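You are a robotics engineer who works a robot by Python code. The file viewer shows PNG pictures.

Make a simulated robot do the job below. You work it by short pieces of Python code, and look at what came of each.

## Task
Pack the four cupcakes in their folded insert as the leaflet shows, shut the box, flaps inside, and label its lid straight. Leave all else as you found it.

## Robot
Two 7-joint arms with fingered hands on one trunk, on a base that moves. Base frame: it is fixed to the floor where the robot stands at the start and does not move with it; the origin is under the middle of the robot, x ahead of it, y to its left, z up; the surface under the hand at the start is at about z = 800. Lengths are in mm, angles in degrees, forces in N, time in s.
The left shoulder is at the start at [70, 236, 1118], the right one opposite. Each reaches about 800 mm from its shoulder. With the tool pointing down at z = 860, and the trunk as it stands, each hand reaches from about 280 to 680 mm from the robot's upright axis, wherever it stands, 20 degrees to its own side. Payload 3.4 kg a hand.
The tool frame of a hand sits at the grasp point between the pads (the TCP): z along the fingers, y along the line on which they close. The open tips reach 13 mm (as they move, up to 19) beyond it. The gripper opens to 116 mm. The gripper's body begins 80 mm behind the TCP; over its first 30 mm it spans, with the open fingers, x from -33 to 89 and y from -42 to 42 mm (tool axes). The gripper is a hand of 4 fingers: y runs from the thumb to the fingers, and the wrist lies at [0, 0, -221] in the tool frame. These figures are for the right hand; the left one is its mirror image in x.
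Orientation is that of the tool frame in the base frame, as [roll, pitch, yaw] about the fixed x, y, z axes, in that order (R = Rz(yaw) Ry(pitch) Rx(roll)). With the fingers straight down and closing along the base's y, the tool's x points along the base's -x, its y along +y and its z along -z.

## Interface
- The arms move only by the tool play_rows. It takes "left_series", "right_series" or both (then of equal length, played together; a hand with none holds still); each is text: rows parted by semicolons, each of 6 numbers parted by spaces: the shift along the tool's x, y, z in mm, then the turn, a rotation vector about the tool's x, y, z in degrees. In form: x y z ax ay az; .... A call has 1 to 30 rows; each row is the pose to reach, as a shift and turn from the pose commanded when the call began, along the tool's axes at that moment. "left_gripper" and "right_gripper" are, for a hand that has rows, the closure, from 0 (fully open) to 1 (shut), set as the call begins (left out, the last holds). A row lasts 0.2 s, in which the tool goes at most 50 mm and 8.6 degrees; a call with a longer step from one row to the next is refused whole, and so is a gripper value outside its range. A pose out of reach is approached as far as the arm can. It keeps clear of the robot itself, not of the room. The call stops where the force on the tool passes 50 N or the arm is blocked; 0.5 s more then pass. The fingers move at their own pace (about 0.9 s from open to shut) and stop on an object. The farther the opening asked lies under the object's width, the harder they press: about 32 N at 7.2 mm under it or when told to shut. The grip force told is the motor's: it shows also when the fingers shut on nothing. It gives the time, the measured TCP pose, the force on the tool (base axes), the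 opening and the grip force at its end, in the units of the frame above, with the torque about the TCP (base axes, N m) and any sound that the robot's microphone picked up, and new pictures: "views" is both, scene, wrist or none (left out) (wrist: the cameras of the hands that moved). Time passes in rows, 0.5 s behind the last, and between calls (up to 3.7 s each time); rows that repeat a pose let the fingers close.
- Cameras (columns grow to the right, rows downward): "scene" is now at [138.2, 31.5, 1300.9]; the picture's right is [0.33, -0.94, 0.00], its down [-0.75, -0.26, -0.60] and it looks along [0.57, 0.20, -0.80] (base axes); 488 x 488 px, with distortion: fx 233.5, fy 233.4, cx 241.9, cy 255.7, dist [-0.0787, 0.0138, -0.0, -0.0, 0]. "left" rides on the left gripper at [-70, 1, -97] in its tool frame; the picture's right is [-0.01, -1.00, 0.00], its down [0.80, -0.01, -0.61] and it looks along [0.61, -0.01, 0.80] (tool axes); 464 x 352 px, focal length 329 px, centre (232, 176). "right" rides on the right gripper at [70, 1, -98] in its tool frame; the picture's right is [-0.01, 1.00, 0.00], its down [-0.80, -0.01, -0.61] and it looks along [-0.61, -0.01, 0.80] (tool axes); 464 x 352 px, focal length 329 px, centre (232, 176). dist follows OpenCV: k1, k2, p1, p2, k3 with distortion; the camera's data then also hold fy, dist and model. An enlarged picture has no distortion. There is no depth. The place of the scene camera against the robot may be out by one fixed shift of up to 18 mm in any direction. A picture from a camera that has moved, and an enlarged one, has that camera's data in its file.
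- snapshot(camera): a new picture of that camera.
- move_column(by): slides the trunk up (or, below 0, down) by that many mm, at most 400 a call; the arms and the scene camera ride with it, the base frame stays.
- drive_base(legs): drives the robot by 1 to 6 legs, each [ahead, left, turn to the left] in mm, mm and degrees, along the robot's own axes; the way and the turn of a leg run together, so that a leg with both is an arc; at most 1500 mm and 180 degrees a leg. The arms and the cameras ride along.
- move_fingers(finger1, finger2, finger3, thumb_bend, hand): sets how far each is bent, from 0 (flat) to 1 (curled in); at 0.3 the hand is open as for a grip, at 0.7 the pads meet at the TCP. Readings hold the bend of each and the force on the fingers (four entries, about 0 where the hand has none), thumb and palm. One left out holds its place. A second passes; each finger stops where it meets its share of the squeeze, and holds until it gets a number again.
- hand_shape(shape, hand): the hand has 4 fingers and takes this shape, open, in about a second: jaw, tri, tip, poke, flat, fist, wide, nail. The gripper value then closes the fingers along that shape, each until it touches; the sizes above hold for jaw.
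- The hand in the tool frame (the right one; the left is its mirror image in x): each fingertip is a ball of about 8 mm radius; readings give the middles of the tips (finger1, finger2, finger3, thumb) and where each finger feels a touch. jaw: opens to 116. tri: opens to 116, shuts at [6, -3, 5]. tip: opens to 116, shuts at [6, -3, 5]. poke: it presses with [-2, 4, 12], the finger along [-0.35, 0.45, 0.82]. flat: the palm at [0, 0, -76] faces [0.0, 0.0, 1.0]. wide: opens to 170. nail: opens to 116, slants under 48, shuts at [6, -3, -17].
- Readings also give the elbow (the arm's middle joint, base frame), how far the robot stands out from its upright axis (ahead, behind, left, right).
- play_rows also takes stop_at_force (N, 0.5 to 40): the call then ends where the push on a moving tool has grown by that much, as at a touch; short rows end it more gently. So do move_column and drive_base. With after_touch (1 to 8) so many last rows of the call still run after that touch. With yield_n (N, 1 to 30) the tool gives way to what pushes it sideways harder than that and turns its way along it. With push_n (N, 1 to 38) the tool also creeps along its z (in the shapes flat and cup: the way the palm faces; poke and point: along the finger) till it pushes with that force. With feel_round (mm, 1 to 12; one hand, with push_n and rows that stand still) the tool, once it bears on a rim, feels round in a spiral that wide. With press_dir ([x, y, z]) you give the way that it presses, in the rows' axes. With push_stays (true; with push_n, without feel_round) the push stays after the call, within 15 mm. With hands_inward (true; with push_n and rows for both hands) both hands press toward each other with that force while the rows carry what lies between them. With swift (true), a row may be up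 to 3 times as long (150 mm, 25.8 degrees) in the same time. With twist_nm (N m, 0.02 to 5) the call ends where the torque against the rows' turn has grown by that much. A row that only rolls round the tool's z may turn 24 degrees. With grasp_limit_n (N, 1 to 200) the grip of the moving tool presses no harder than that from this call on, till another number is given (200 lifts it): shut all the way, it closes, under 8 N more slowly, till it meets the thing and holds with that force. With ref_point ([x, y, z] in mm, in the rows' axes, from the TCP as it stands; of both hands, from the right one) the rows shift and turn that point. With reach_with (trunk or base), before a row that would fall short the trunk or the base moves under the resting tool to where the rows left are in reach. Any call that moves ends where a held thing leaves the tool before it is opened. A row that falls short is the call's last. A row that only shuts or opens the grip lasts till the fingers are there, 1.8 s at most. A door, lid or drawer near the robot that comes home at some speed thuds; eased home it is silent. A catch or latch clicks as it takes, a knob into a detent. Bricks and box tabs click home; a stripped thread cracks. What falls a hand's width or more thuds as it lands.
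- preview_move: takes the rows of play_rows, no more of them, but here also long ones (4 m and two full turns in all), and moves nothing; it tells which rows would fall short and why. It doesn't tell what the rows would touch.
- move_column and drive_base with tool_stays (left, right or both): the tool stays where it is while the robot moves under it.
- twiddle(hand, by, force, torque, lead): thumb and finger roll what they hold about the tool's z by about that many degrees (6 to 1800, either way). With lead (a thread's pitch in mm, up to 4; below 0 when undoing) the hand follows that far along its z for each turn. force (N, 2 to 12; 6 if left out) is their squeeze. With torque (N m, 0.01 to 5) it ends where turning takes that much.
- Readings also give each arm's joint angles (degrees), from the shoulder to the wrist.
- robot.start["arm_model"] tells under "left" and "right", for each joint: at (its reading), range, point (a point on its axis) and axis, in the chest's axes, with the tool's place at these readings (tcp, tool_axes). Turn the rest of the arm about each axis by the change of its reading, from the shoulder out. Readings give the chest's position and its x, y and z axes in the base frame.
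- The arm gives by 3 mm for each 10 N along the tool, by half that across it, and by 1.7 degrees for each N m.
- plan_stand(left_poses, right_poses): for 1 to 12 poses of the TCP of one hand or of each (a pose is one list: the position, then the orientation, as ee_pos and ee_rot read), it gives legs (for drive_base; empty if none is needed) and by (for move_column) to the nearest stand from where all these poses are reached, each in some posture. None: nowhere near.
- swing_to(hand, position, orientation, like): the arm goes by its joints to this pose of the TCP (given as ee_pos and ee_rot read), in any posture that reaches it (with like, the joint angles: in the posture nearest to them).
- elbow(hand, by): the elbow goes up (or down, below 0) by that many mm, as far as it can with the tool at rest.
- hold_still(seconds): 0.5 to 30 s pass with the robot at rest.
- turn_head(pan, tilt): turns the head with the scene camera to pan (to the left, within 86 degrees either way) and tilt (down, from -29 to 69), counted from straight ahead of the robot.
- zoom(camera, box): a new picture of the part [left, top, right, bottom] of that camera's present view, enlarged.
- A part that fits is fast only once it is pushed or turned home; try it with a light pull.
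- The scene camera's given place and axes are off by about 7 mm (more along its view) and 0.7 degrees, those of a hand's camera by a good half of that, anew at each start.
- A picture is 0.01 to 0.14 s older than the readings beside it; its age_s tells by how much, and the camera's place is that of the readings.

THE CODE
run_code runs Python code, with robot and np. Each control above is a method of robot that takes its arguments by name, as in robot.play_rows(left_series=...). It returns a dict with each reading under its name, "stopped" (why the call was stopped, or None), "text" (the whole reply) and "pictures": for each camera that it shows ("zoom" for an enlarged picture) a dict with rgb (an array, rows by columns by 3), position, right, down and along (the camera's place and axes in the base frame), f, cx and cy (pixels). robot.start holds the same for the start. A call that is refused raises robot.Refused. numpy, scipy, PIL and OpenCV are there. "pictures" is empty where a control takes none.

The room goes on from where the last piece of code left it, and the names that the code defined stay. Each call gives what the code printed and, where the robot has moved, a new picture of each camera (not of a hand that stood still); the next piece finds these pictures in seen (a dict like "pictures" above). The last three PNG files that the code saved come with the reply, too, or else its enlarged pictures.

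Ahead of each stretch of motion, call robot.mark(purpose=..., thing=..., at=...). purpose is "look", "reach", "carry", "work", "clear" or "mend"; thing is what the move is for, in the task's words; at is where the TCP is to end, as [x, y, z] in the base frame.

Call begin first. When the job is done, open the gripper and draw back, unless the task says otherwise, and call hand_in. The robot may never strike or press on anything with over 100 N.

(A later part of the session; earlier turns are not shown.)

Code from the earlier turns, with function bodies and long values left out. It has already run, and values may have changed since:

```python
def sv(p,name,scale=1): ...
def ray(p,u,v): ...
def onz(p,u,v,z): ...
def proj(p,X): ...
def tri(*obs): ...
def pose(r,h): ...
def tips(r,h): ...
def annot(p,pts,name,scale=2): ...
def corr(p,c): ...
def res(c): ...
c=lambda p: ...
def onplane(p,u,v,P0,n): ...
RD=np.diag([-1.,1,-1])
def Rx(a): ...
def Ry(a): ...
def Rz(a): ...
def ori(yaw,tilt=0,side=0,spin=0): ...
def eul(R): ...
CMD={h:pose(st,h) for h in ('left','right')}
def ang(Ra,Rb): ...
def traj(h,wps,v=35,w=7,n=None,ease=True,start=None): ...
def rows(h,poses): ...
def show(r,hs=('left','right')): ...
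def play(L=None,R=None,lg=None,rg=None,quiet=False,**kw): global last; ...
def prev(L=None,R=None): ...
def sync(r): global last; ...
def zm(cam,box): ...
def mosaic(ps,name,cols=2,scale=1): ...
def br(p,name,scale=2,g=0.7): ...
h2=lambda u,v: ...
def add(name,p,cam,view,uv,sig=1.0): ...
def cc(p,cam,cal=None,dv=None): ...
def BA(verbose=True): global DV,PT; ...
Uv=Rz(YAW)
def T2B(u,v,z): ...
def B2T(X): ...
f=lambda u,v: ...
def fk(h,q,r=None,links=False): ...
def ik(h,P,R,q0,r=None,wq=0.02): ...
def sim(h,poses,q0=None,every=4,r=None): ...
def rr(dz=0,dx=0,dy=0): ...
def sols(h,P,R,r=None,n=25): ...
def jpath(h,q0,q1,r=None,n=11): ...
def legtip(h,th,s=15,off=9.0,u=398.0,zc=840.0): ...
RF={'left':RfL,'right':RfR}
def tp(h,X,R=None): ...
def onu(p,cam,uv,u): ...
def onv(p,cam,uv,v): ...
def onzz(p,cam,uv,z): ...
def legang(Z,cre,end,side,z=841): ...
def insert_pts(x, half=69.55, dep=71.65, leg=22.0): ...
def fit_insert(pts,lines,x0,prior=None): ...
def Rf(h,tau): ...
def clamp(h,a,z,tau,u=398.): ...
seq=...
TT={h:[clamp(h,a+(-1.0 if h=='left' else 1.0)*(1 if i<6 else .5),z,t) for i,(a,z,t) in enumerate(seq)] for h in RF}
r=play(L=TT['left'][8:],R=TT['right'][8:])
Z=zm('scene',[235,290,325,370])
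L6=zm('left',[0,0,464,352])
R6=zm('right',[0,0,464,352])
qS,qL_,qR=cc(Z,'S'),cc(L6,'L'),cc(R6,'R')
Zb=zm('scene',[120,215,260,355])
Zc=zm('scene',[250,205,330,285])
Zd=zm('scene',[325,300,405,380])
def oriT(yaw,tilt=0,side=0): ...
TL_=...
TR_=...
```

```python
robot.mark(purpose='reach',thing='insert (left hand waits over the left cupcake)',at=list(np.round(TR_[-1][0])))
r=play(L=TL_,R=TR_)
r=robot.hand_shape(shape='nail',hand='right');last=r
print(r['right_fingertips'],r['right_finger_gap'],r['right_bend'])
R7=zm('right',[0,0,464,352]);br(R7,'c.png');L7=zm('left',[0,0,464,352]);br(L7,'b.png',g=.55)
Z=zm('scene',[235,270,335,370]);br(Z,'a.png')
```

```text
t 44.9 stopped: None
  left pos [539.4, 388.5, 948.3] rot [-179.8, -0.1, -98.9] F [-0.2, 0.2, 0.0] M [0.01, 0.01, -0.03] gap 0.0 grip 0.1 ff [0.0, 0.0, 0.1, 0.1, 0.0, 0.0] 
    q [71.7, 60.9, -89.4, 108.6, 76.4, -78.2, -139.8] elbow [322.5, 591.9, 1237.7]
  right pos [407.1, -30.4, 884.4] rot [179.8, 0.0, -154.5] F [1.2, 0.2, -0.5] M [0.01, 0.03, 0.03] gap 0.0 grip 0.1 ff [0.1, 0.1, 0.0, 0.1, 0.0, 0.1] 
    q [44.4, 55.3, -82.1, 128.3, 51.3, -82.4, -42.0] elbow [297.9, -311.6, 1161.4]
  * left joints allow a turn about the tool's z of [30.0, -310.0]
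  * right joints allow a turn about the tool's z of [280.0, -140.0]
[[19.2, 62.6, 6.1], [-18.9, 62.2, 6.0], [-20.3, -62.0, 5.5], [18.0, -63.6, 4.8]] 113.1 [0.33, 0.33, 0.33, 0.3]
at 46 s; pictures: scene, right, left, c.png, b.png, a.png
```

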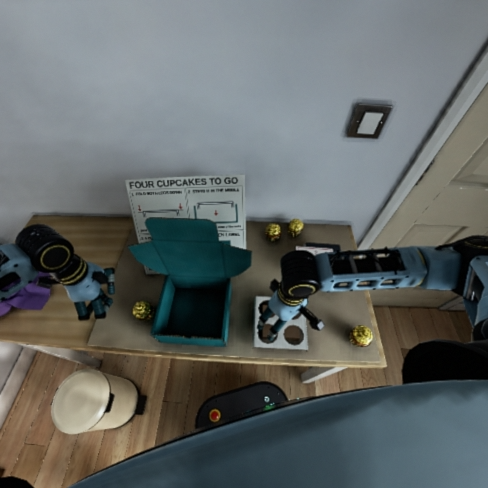

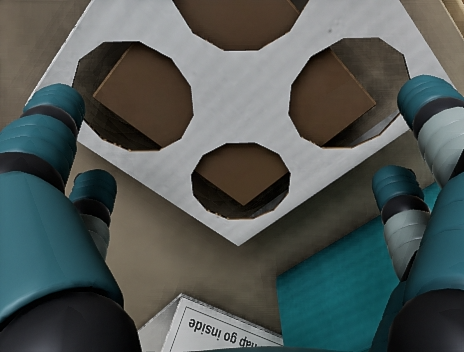

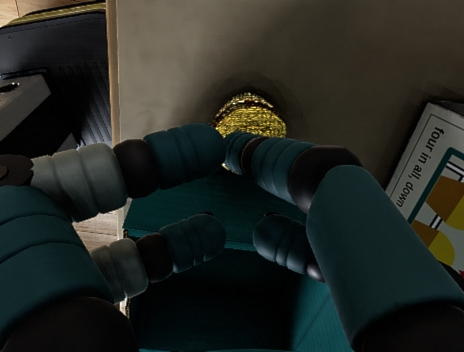

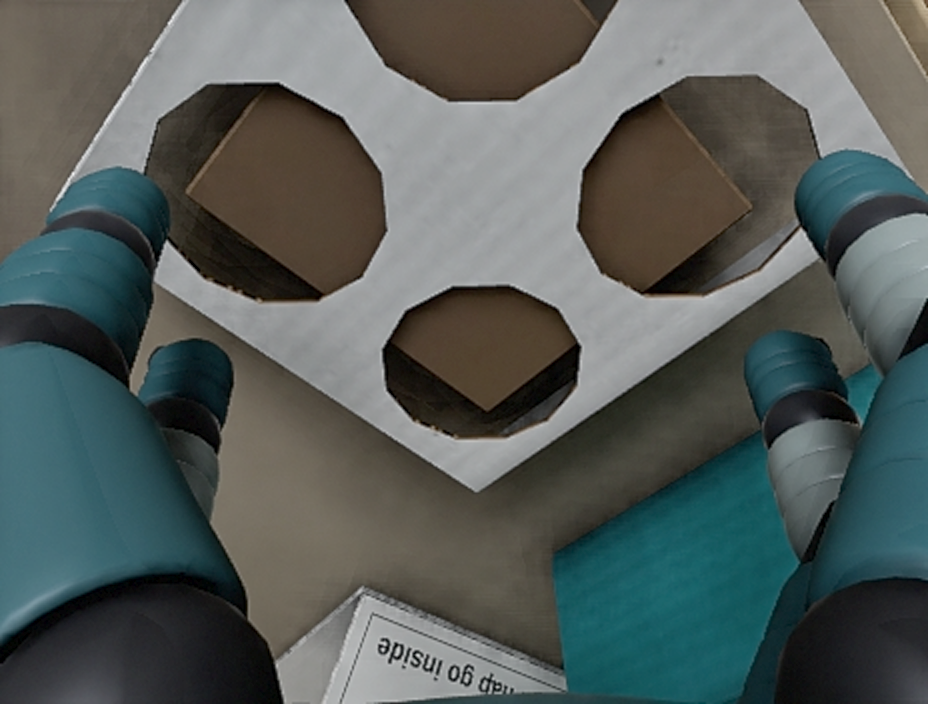

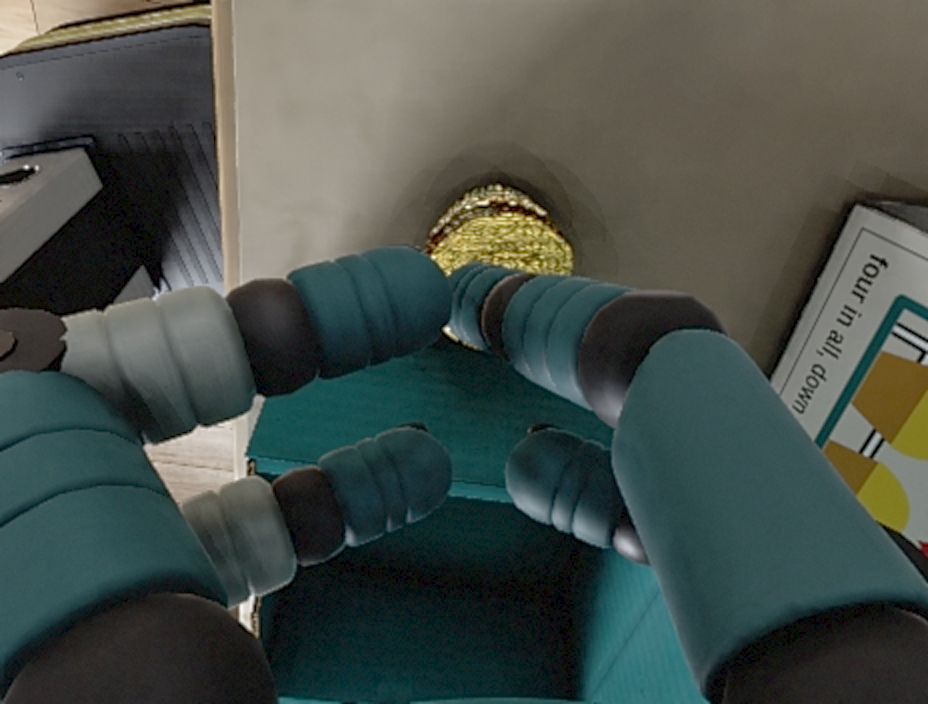

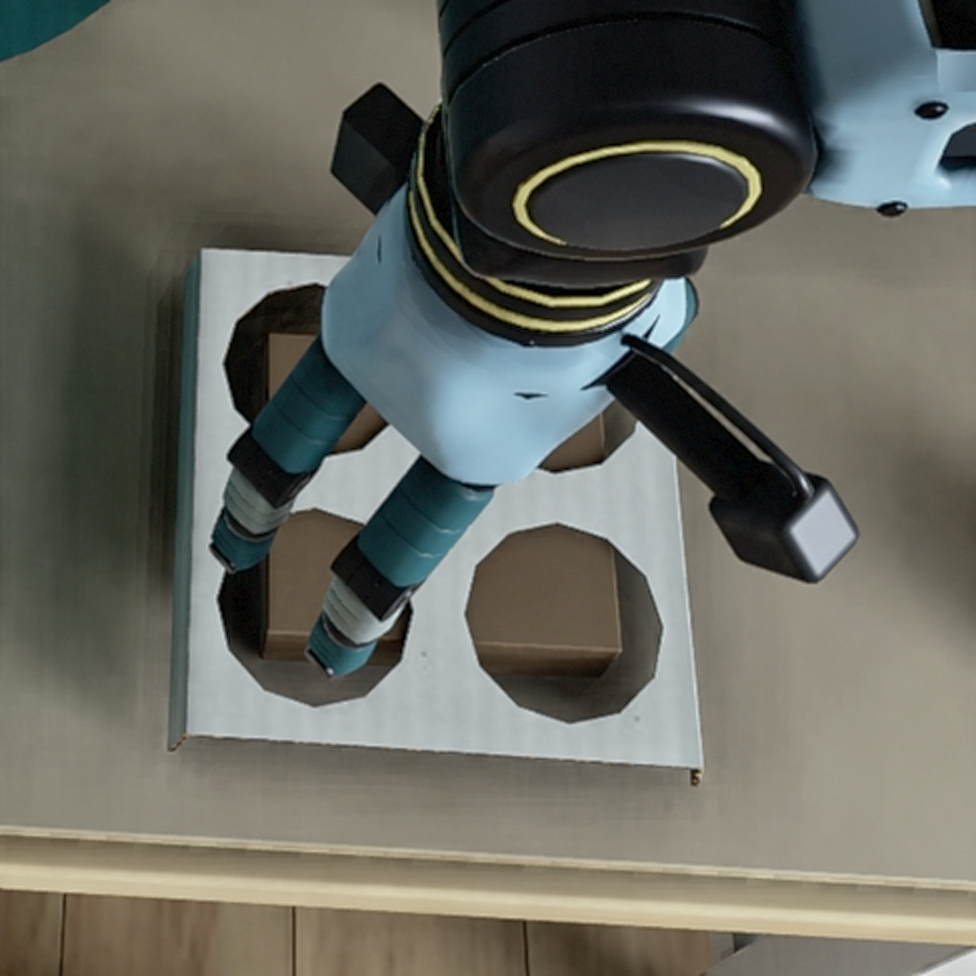

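```python
qS,qR=cc(Z,'S'),cc(R7,'R')
xI=fit_insert([(qS,'cNL',(186,735)),(qS,'cNR',(703,770)),(qS,'cFL',(201,249)),(qS,'hNL180',(315,707)),(qS,'hNR180',(572,723)),(qR,'cFL',(477,492)),(qR,'hFR120',(387,232)),(qR,'hFR150',(382,176)),(qR,'hNL330',(577,226)),(qR,'hNL300',(583,169)),(qR,'hFL210',(505,286)),(qR,'hFL240',(459,286)),(qR,'hNR60',(517,99)),(qR,'hNR30',(449,101))],[],np.array([396,101,840.5,0,0,0,80,80.]))
r=play(R=traj('right',[(T2B(395.7,101,866),oriT(44.5))],n=5),rg=0.58)
print(r['right_fingertips'],r['right_finger_gap'],r['right_bend'],[B2T(t) for t in tips(r,'right')])
R8=zm('right',[60,40,404,300]);br(R8,'c.png');Z=zm('scene',[245,280,325,360]);br(Z,'a.png')
```

```text
fit [395.9 100.9 840.3  -1.4  -1.3  -0.5  80.   80. ] res [ 1.4  0.1 -0.8 -1.7  2.   0.1  0.3  0.5 -1.   0.2 -0.  -0.   0.1  0.3 -0.2 -1.   0.3  0.6  0.2 -0.2  3.  -0.7 -2.6  0.2  0.2  0.5 -0.2  0.3]
t 47.5 stopped: None
  right pos [406.6, -30.1, 865.1] rot [179.8, 0.0, -154.5] F [-0.8, -1.2, 0.0] M [-0.01, -0.01, 0.03] gap 49.9 grip 0.0 ff [0.0, 0.0, 0.0, 0.1, 0.0, 0.0] 
    q [42.9, 54.2, -83.3, 125.5, 49.2, -80.2, -42.5] elbow [299.8, -308.0, 1155.4]
  * right joints allow a turn about the tool's z of [280.0, -140.0]
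[[18.5, 28.1, -12.0], [-18.7, 27.8, -12.2], [-18.2, -28.6, -12.2], [19.3, -26.7, -12.9]] 49.9 [0.58, 0.58, 0.58, 0.48] [array([362. , 109.1, 877.2]), array([388.8, 134.8, 877.4]), array([427.8,  94. , 877.2]), array([399.6,  69.2, 877.9])]
at 47 s; pictures: scene, right, c.png, a.png
```

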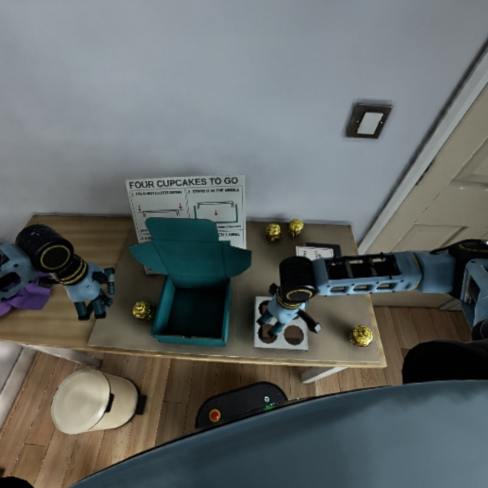

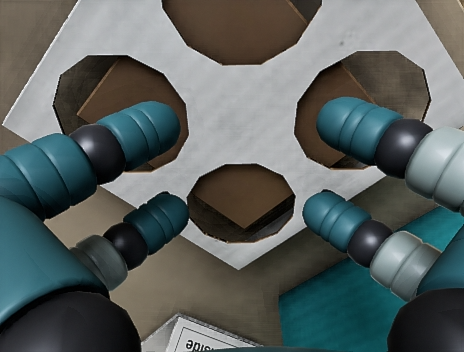

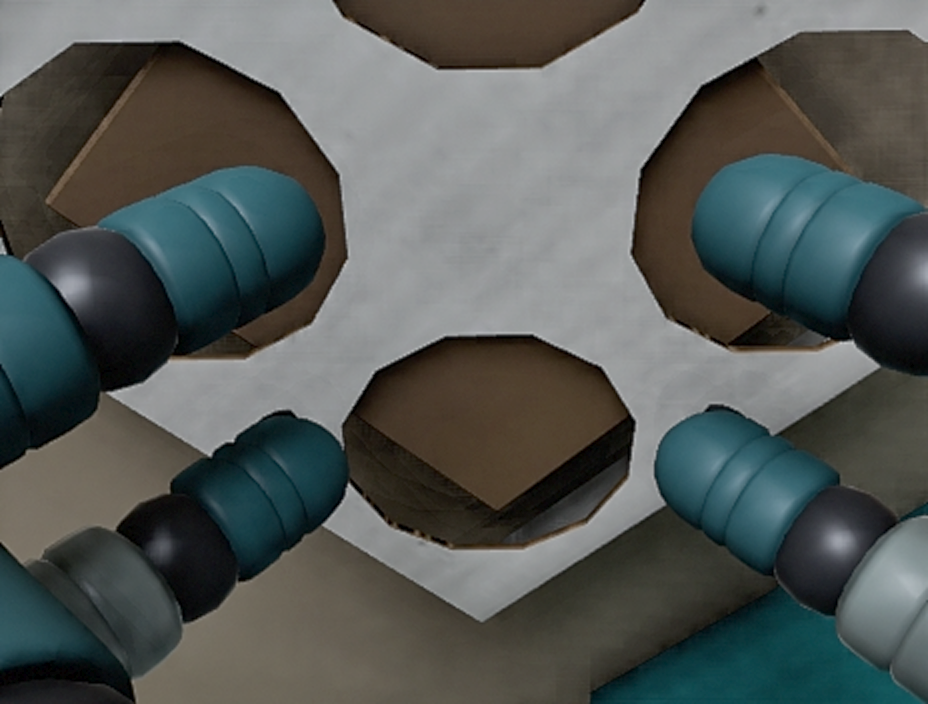

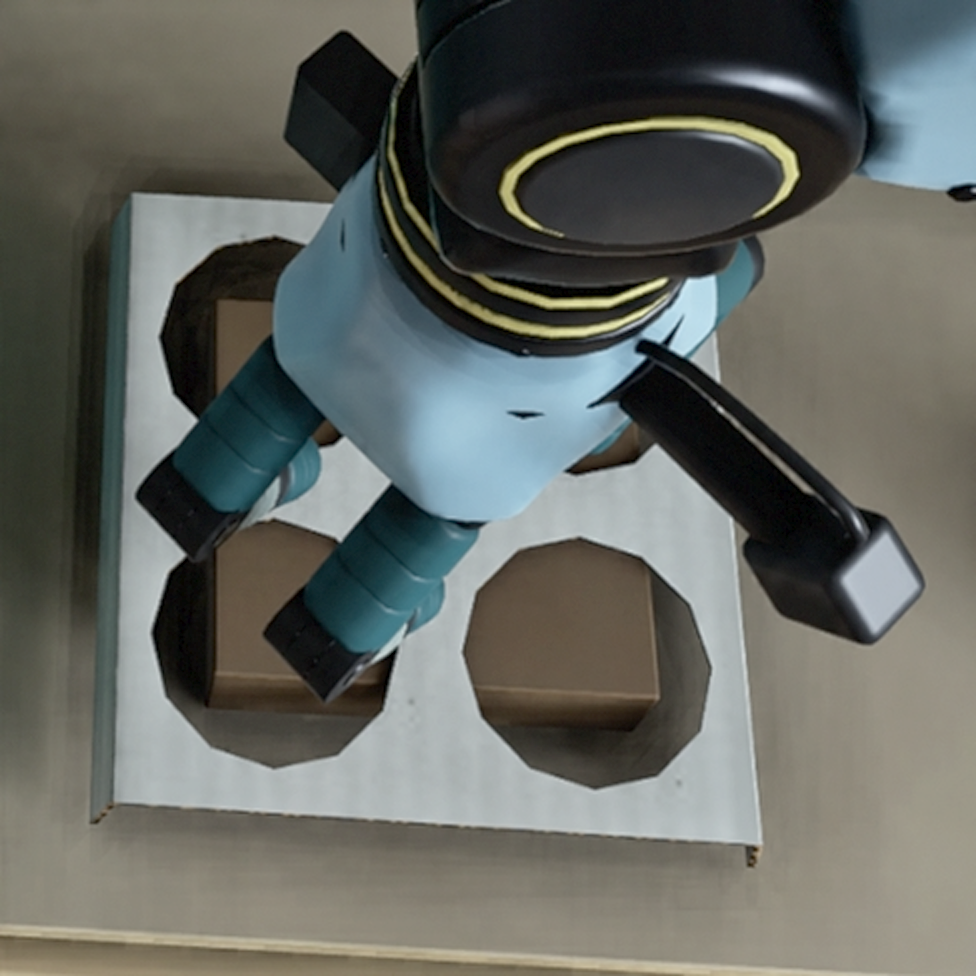

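```python
Pg=T2B(395.7,100.6,842)
robot.mark(purpose='reach',thing='insert',at=list(np.round(Pg-[0,0,6])))
r=play(R=traj('right',[(T2B(395.7,100.6,852),oriT(8)),(Pg,oriT(-0.5))]),rg=0.60)
print(r['right_fingertips'],r['right_finger_gap'],[B2T(t) for t in tips(r,'right')])
R8=zm('right',[100,70,380,280]);br(R8,'c.png');Z=zm('scene',[245,280,325,360]);br(Z,'a.png')
```

```text
t 49.7 stopped: None
  right pos [407.0, -28.8, 842.3] rot [-179.9, 0.3, 160.8] F [0.8, 0.8, -0.8] M [0.02, 0.0, -0.03] gap 46.9 grip 0.1 ff [0.0, 0.0, 0.1, 0.0, 0.0, 0.0] 
    q [35.8, 52.1, -78.9, 122.1, 44.7, -80.2, -0.1] elbow [286.5, -297.9, 1136.6]
  * right joints allow a turn about the tool's z of [240.0, -200.0]
[[18.9, 27.6, -13.6], [-19.3, 28.4, -14.0], [-19.1, -27.2, -14.1], [19.2, -27.8, -14.6]] 46.9 [array([376. , 131. , 855.8]), array([414.2, 131.5, 856.4]), array([413.5,  75.9, 856.5]), array([375.2,  75.6, 856.8])]
at 50 s; pictures: scene, right, c.png, a.png
```

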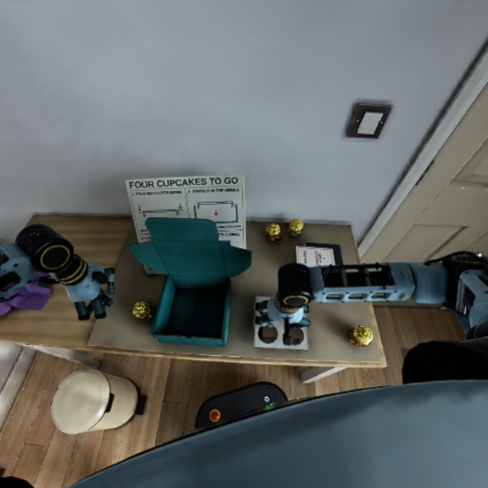

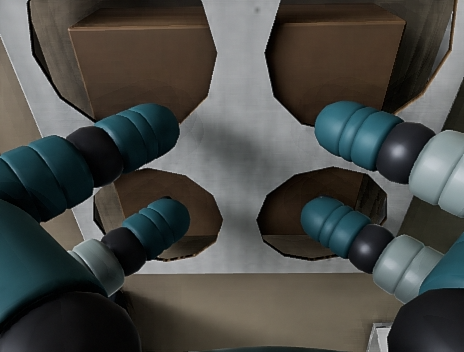

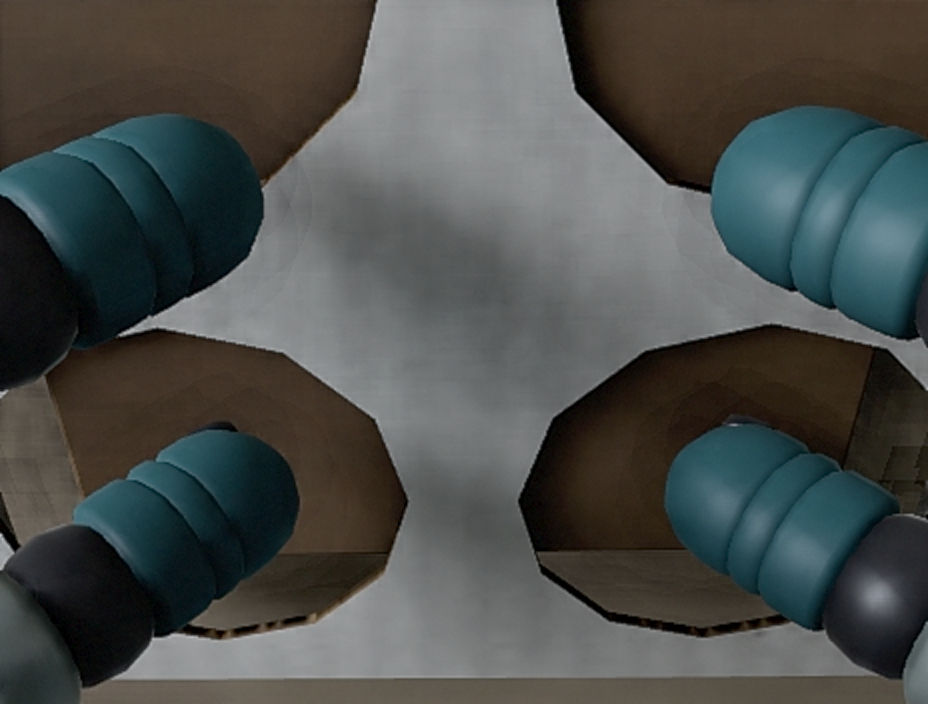

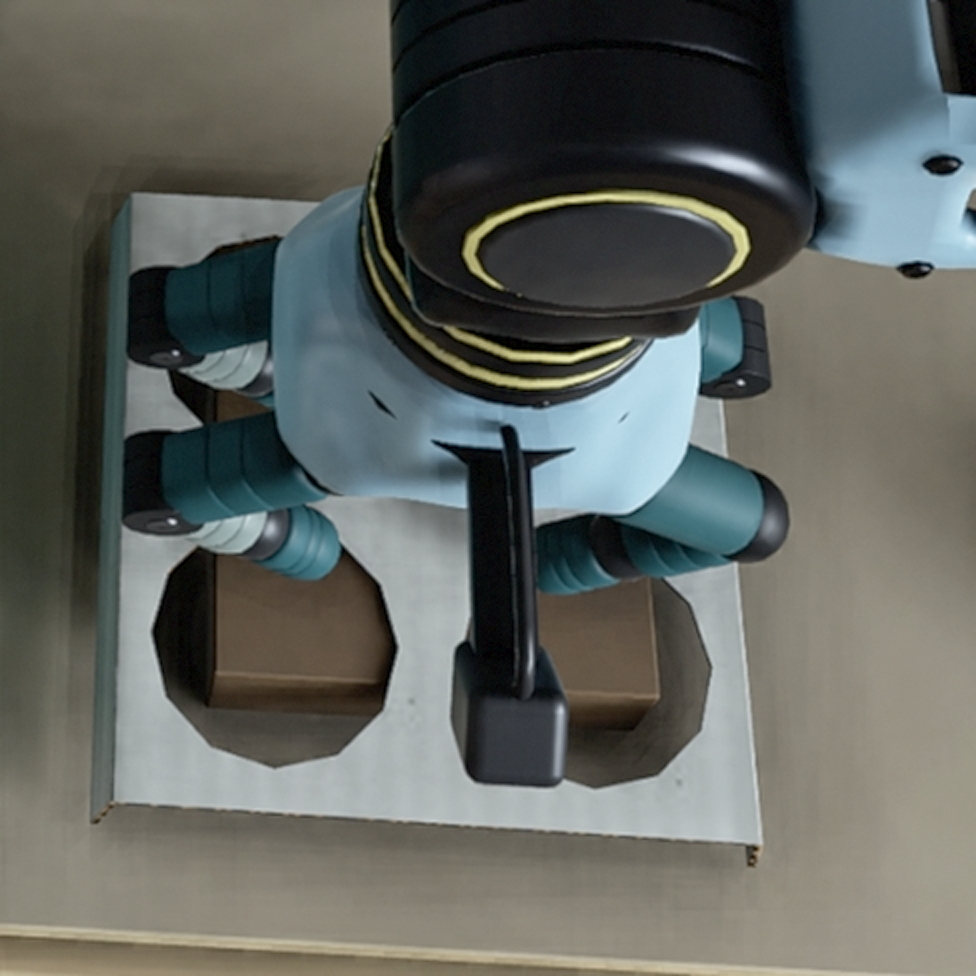

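```python
def rs(h): CMD[h]=pose(last,h)
rs('right')
r=play(R=[(T2B(395.9,100.9,z),oriT(-0.5)) for z in(839,836.5,834.5,833,831.5,830,828.5)],stop_at_force=2.5)
print(r['right_fingertips'],r['right_finger_gap'],[B2T(t) for t in tips(r,'right')])
R8=zm('right',[100,70,380,280]);br(R8,'c.png')
```

```text
t 51.3 stopped: stopped in row 6 (right hand): the force on the tool changed by as much as was asked; the commanded pose now lies on the row's line, as far along as the tool got
  right pos [407.4, -32.1, 834.9] rot [-180.0, -0.1, 160.7] F [0.6, -1.7, 1.5] M [-0.07, 0.0, 0.03] gap 46.2 grip 0.0 ff [0.0, 0.0, 0.4, 0.0, 0.9, 0.0] 
    q [35.2, 52.1, -79.0, 120.7, 44.7, -78.8, -1.1] elbow [284.3, -301.5, 1136.5]
  * right_touch [None, None, [-21.5, -27.9, -5.2], [17.7, -27.4, -5.4]]
  * right joints allow a turn about the tool's z of [240.0, -200.0]
  * stopped in row 6 (right hand) the force on the tool changed by as much as was asked; the commanded pose now lies on the row's line, as far along as the tool got
[[18.9, 27.6, -13.6], [-19.3, 28.4, -14.0], [-19.1, -27.2, -14.1], [19.2, -27.8, -14.6]] 46.2 [array([377.6, 128. , 848.5]), array([415.8, 128.4, 848.9]), array([415. ,  72.8, 849. ]), array([376.7,  72.6, 849.5])]
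at 51 s; pictures: scene, right, c.png
```

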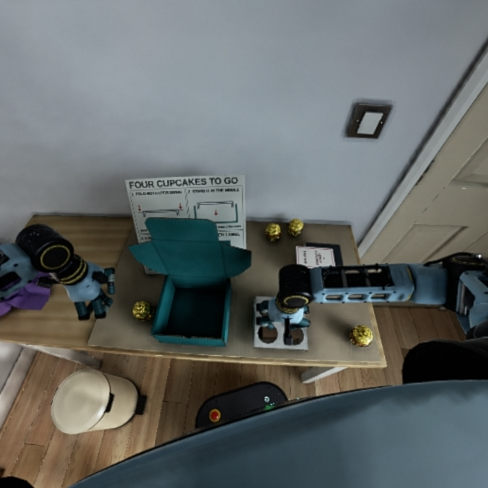

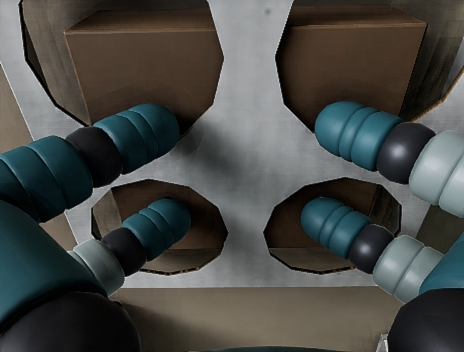

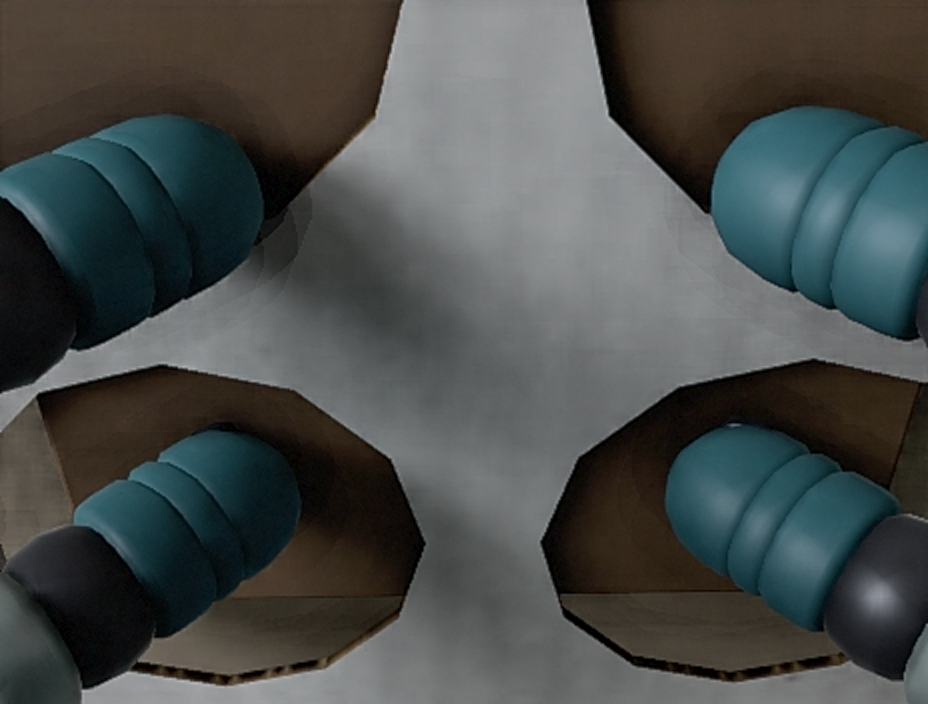

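```python
robot.mark(purpose='reach',thing='insert',at=list(np.round(CMD['right'][0])))
r=play(R=[CMD['right']]*8,rg=1.0,grasp_limit_n=5,push_n=3)
print(r['right_fingertips'],r['right_finger_gap'],[B2T(t) for t in tips(r,'right')])
R8=zm('right',[100,70,380,280]);br(R8,'c.png');Z=zm('scene',[245,280,325,360]);br(Z,'a.png')
```

```text
t 54.4 stopped: None
  right pos [407.0, -31.4, 832.4] rot [179.9, -0.1, 160.7] F [0.3, -1.2, 2.2] M [0.01, 0.01, 0.0] gap 0.0 grip 5.1 ff [0.0, 0.0, 0.0, 0.0, 0.0, 0.0] 
    q [35.1, 51.9, -79.1, 120.1, 44.5, -78.4, -1.2] elbow [284.3, -300.0, 1132.4]
  * left_mean force [-0.15, 0.07, -0.01]
  * right_mean force [0.05, -0.56, 1.82]
  * right joints allow a turn about the tool's z of [240.0, -200.0]
[[18.1, 5.8, -18.6], [-18.9, 6.0, -17.2], [-18.7, -5.5, -18.6], [18.9, -4.6, -17.6]] 0.0 [array([377.6, 106.7, 851. ]), array([414.6, 106.5, 849.6]), array([414.3,  95. , 851. ]), array([376.7,  96.3, 850. ])]
at 54 s; pictures: scene, right, c.png, a.png
```

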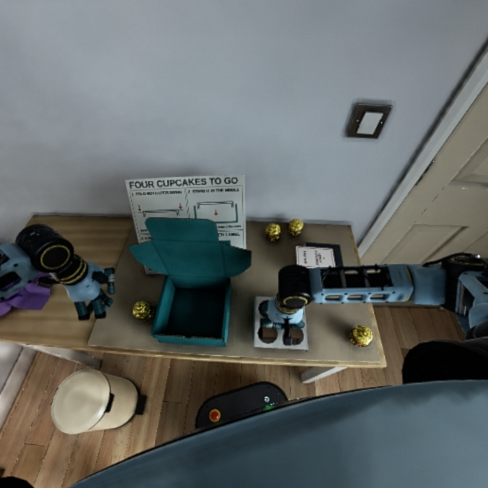

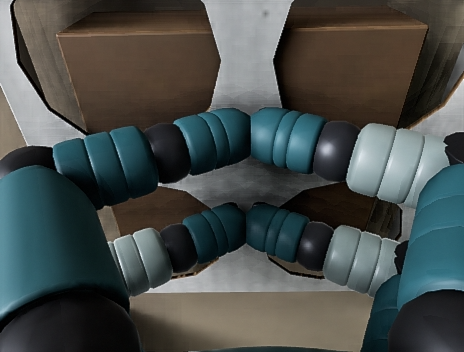

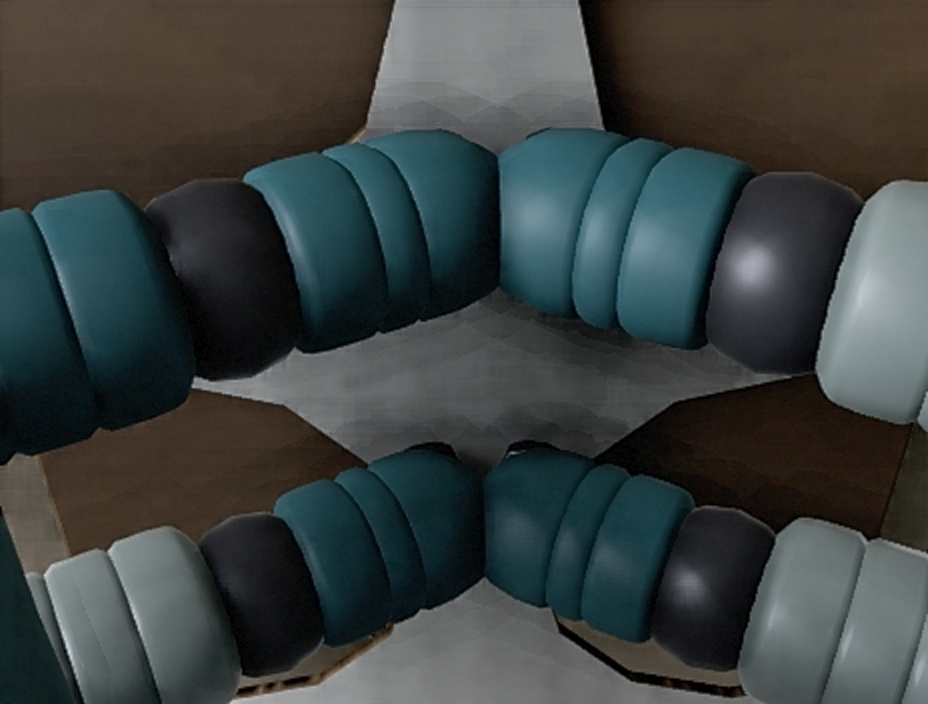

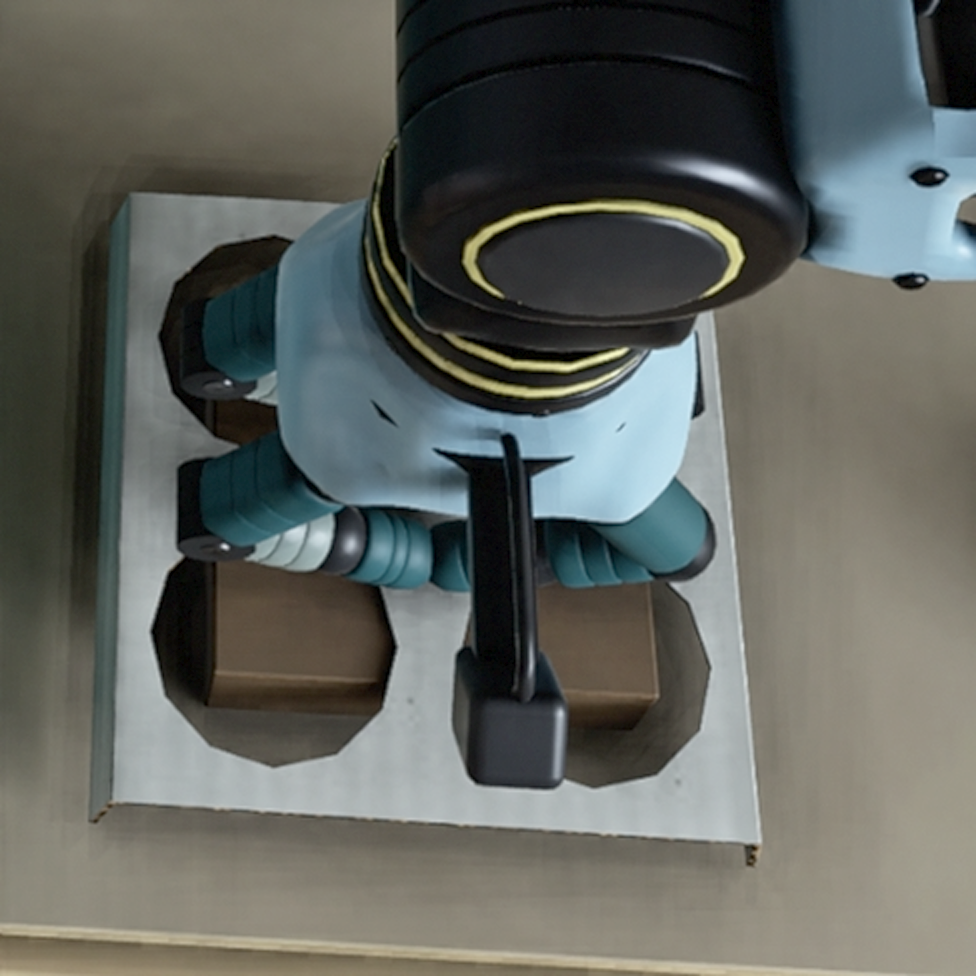

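```python
robot.mark(purpose='mend',thing='grip on the insert',at=list(np.round(T2B(395.9,100.9,832))))
rs('right')
r=play(R=[(T2B(395.9,100.9,z),oriT(-0.5)) for z in(836,837.5,837.5,837.5,835)],rg=0.65)
print(r['right_fingertips'],r['right_finger_gap'],[B2T(t) for t in tips(r,'right')])
r=play(R=[CMD['right']]*8,push_n=4)
print(r['right_fingertips'],r['right_finger_gap'],[B2T(t) for t in tips(r,'right')])
R8=zm('right',[150,150,340,290]);br(R8,'c.png',g=.5)
```

```text
t 55.8 stopped: None
  right pos [407.7, -32.2, 832.8] rot [179.9, -0.1, 160.7] F [0.6, 0.5, -0.1] M [0.0, -0.03, -0.01] gap 40.2 grip 0.1 ff [0.1, 0.0, 0.1, 0.0, 0.0, 0.0] 
    q [35.2, 52.1, -78.9, 120.5, 44.7, -78.6, -1.2] elbow [286.1, -299.7, 1135.4]
  * right joints allow a turn about the tool's z of [240.0, -200.0]
[[19.1, 24.9, -15.8], [-19.2, 25.6, -16.1], [-19.1, -25.2, -16.2], [18.2, -26.5, -15.9]] 40.2 [array([377.7, 125.3, 848.7]), array([416. , 125.6, 848.9]), array([415.4,  74.8, 848.9]), array([378.1,  73.9, 848.7])]
t 57.7 stopped: None
  right pos [407.3, -31.2, 832.7] rot [179.9, 0.0, 160.8] F [0.6, -0.2, 4.5] M [-0.06, -0.01, 0.0] gap 39.8 grip 0.0 ff [0.1, 1.4, 1.2, 0.1, 1.6, 0.0] 
    q [35.0, 52.0, -79.0, 120.3, 44.5, -78.5, -1.2] elbow [286.1, -299.7, 1135.4]
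  * left_mean force [0.09, -0.03, 0.12]
  * right_mean force [0.54, -0.09, 3.37]
  * right_touch [None, [-18.8, 25.7, -5.6], [-20.0, -25.2, -5.7], [17.3, -25.9, -5.5]]
  * right joints allow a turn about the tool's z of [240.0, -200.0]
[[19.1, 24.9, -15.8], [-19.2, 25.6, -16.1], [-19.1, -25.2, -16.2], [18.2, -26.5, -15.9]] 39.8 [array([376.9, 126.1, 848.5]), array([415.2, 126.4, 848.8]), array([414.7,  75.6, 848.9]), array([377.4,  74.7, 848.6])]
at 58 s; pictures: scene, right, c.png
```

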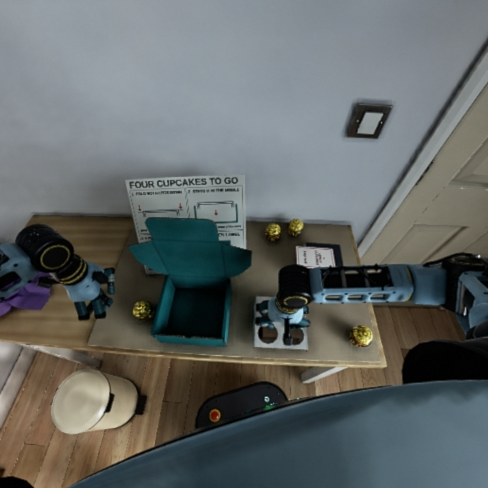

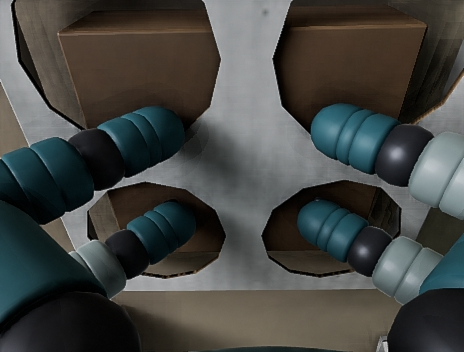

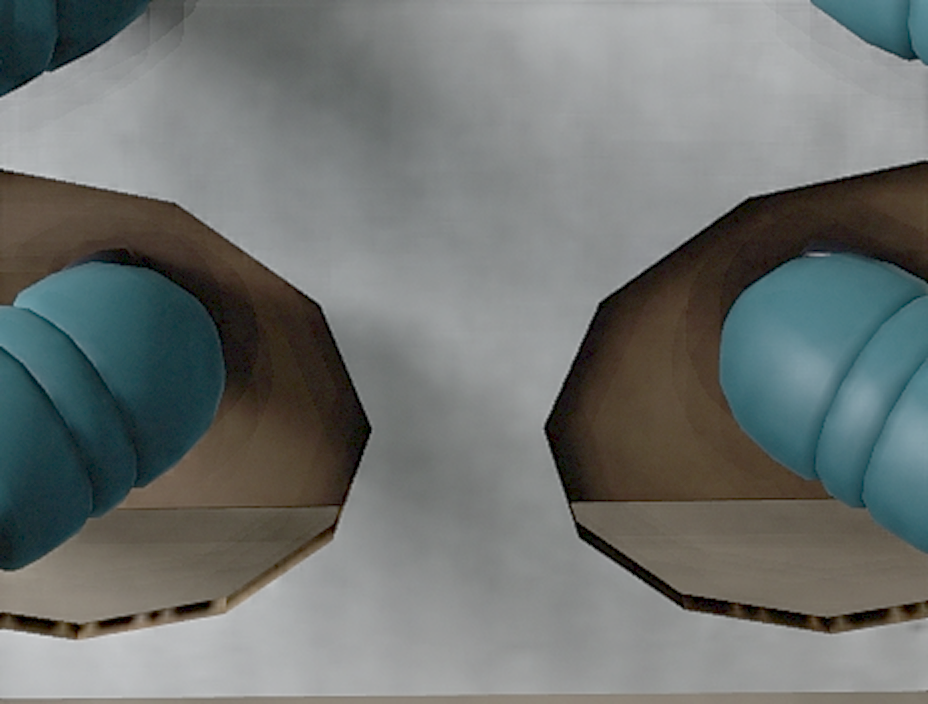

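```python
r=play(R=[CMD['right']]*8,rg=0.755,push_n=4)
print(r['right_fingertips'],r['right_finger_gap'],[B2T(t) for t in tips(r,'right')])
r=play(R=[CMD['right']]*7,rg=1.0,push_n=4,grasp_limit_n=5)
print(r['right_fingertips'],r['right_finger_gap'],[B2T(t) for t in tips(r,'right')])
R8=zm('right',[150,90,350,290]);br(R8,'c.png',g=.5);Z=zm('scene',[245,280,325,360]);br(Z,'a.png')
```

```text
t 59.5 stopped: None
  right pos [407.8, -31.5, 830.4] rot [179.8, -0.2, 160.8] F [0.5, -0.1, 5.2] M [0.12, 0.09, -0.01] gap 28.0 grip 0.0 ff [4.3, 0.1, 0.0, 0.0, 0.7, 0.1] 
    q [34.9, 51.9, -79.0, 120.1, 44.5, -78.2, -1.3] elbow [281.4, -300.6, 1134.4]
  * left_mean force [-0.04, -0.1, 0.07]
  * right_mean force [-0.02, -0.26, 3.22]
  * right_touch [[14.2, 20.4, -10.1], None, None, [15.9, -20.2, -8.3]]
  * right joints allow a turn about the tool's z of [240.0, -200.0]
[[18.9, 21.3, -18.0], [-18.9, 21.5, -17.3], [-19.0, -22.0, -18.6], [18.3, -21.4, -17.1]] 28.0 [array([377.7, 122.3, 848.5]), array([415.5, 122.2, 847.7]), array([415.2,  78.7, 848.9]), array([377.9,  79.6, 847.5])]
t 61.5 stopped: None
  right pos [407.7, -31.9, 830.3] rot [179.9, 0.0, 160.7] F [-0.5, -2.4, 4.7] M [-0.01, -0.03, 0.02] gap 19.6 grip 4.8 ff [0.1, 7.1, 3.1, 0.0, 6.8, 0.0] 
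    q [34.8, 51.9, -79.1, 120.1, 44.3, -78.3, -1.2] elbow [281.4, -300.6, 1134.4]
  * left_mean force [-0.13, 0.11, 0.0]
  * right_mean force [-0.44, -0.27, 3.4]
  * right_touch [None, [-14.3, 18.8, -8.7], [-13.8, -15.1, -9.0], [14.3, -16.0, -9.3]]
  * right joints allow a turn about the tool's z of [240.0, -200.0]
[[18.8, 10.8, -19.0], [-19.5, 21.4, -16.9], [-18.5, -16.2, -18.4], [19.0, -18.6, -18.6]] 19.6 [array([377.7, 111.5, 849.3]), array([416.1, 121.7, 847.2]), array([414.7,  84.1, 848.7]), array([377.2,  82.1, 848.9])]
at 62 s; pictures: scene, right, c.png, a.png
```

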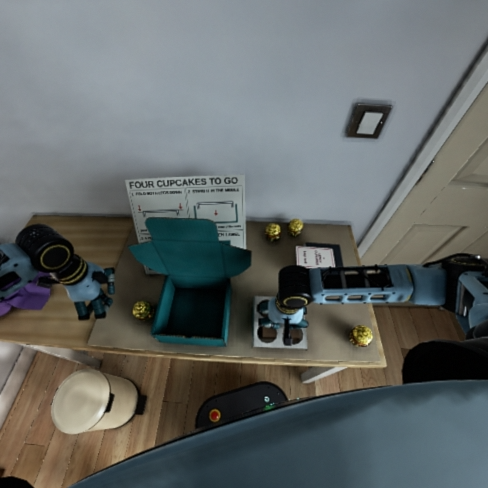

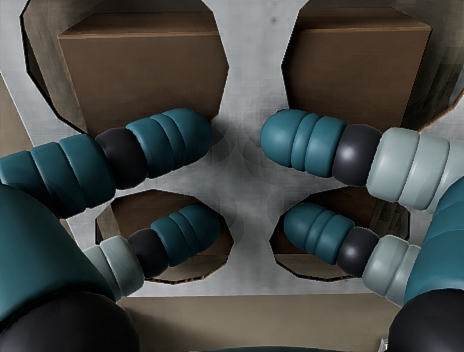

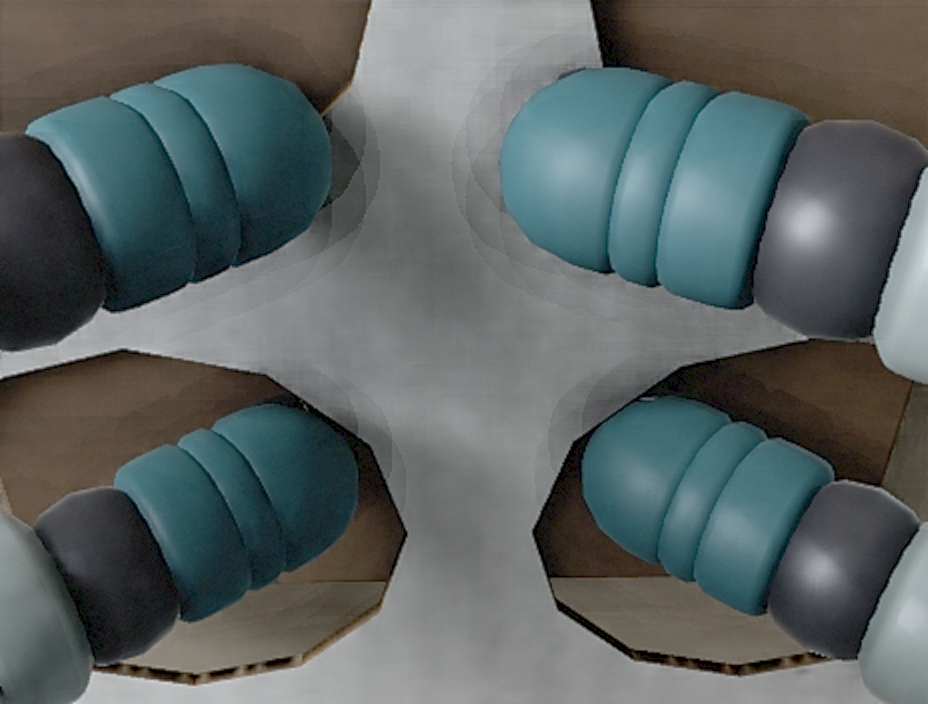

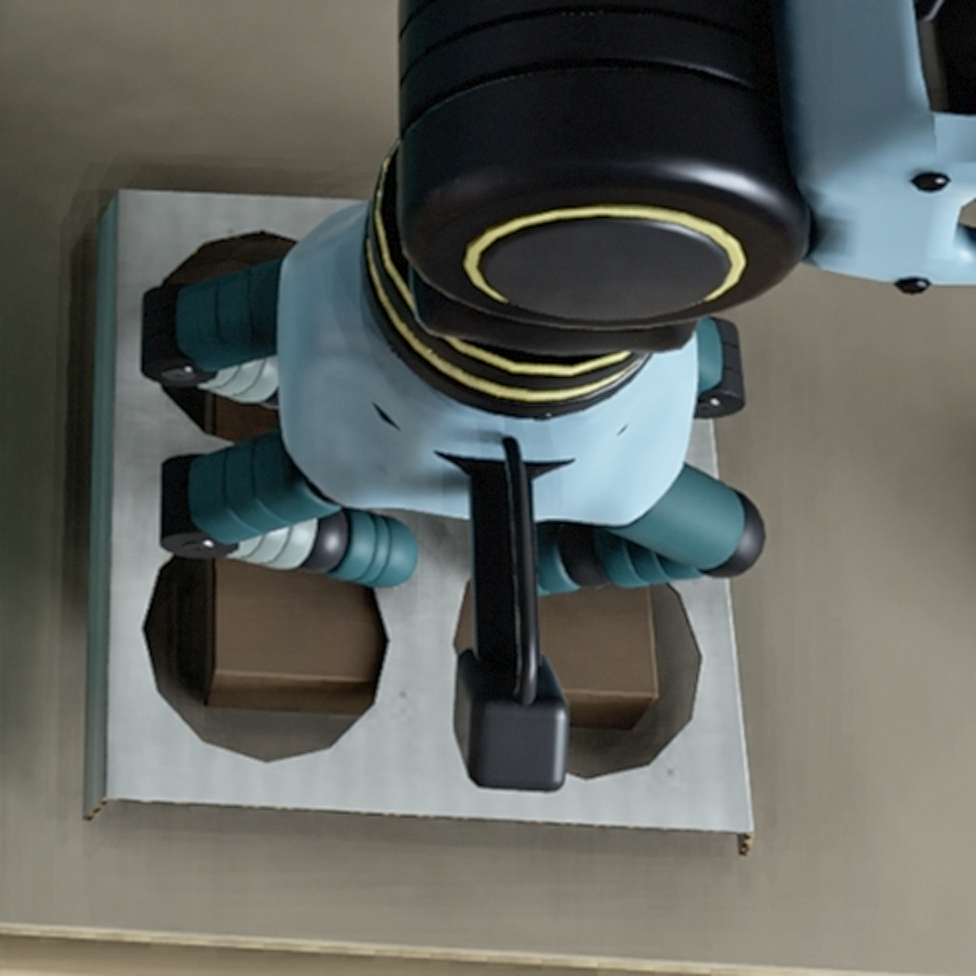

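```python
robot.mark(purpose='carry',thing='insert',at=list(np.round(T2B(413.3,339.6,828))))
rs('right');p0,R0_=CMD['right']
r=play(R=[(p0+[0,0,d],R0_) for d in(4,10,18,26)])
print(r['right_fingertips'],r['right_finger_gap'])
R9=zm('right',[0,0,464,352]);br(R9,'c.png');Z=zm('scene',[240,275,330,365]);br(Z,'a.png')
```

```text
t 63.2 stopped: stopped in row 4 (right hand): the held thing left the tool; the commanded pose is now the measured one
  right pos [408.2, -30.7, 855.1] rot [179.9, -0.1, 160.7] F [-0.1, -0.3, 0.0] M [-0.01, 0.0, 0.02] gap 8.3 grip 0.1 ff [0.1, 0.1, 0.1, 0.0, 0.0, 0.1] 
    q [36.4, 53.1, -77.4, 123.9, 46.7, -81.6, -0.5] elbow [289.5, -302.8, 1138.0]
  * right joints allow a turn about the tool's z of [240.0, -180.0]
  * stopped in row 4 (right hand) the held thing left the tool; the commanded pose is now the measured one
[[18.9, 9.4, -16.9], [-18.4, 13.6, -18.1], [-18.5, -11.7, -18.1], [19.3, -11.8, -17.3]] 8.3
at 63 s; pictures: scene, right, c.png, a.png
```

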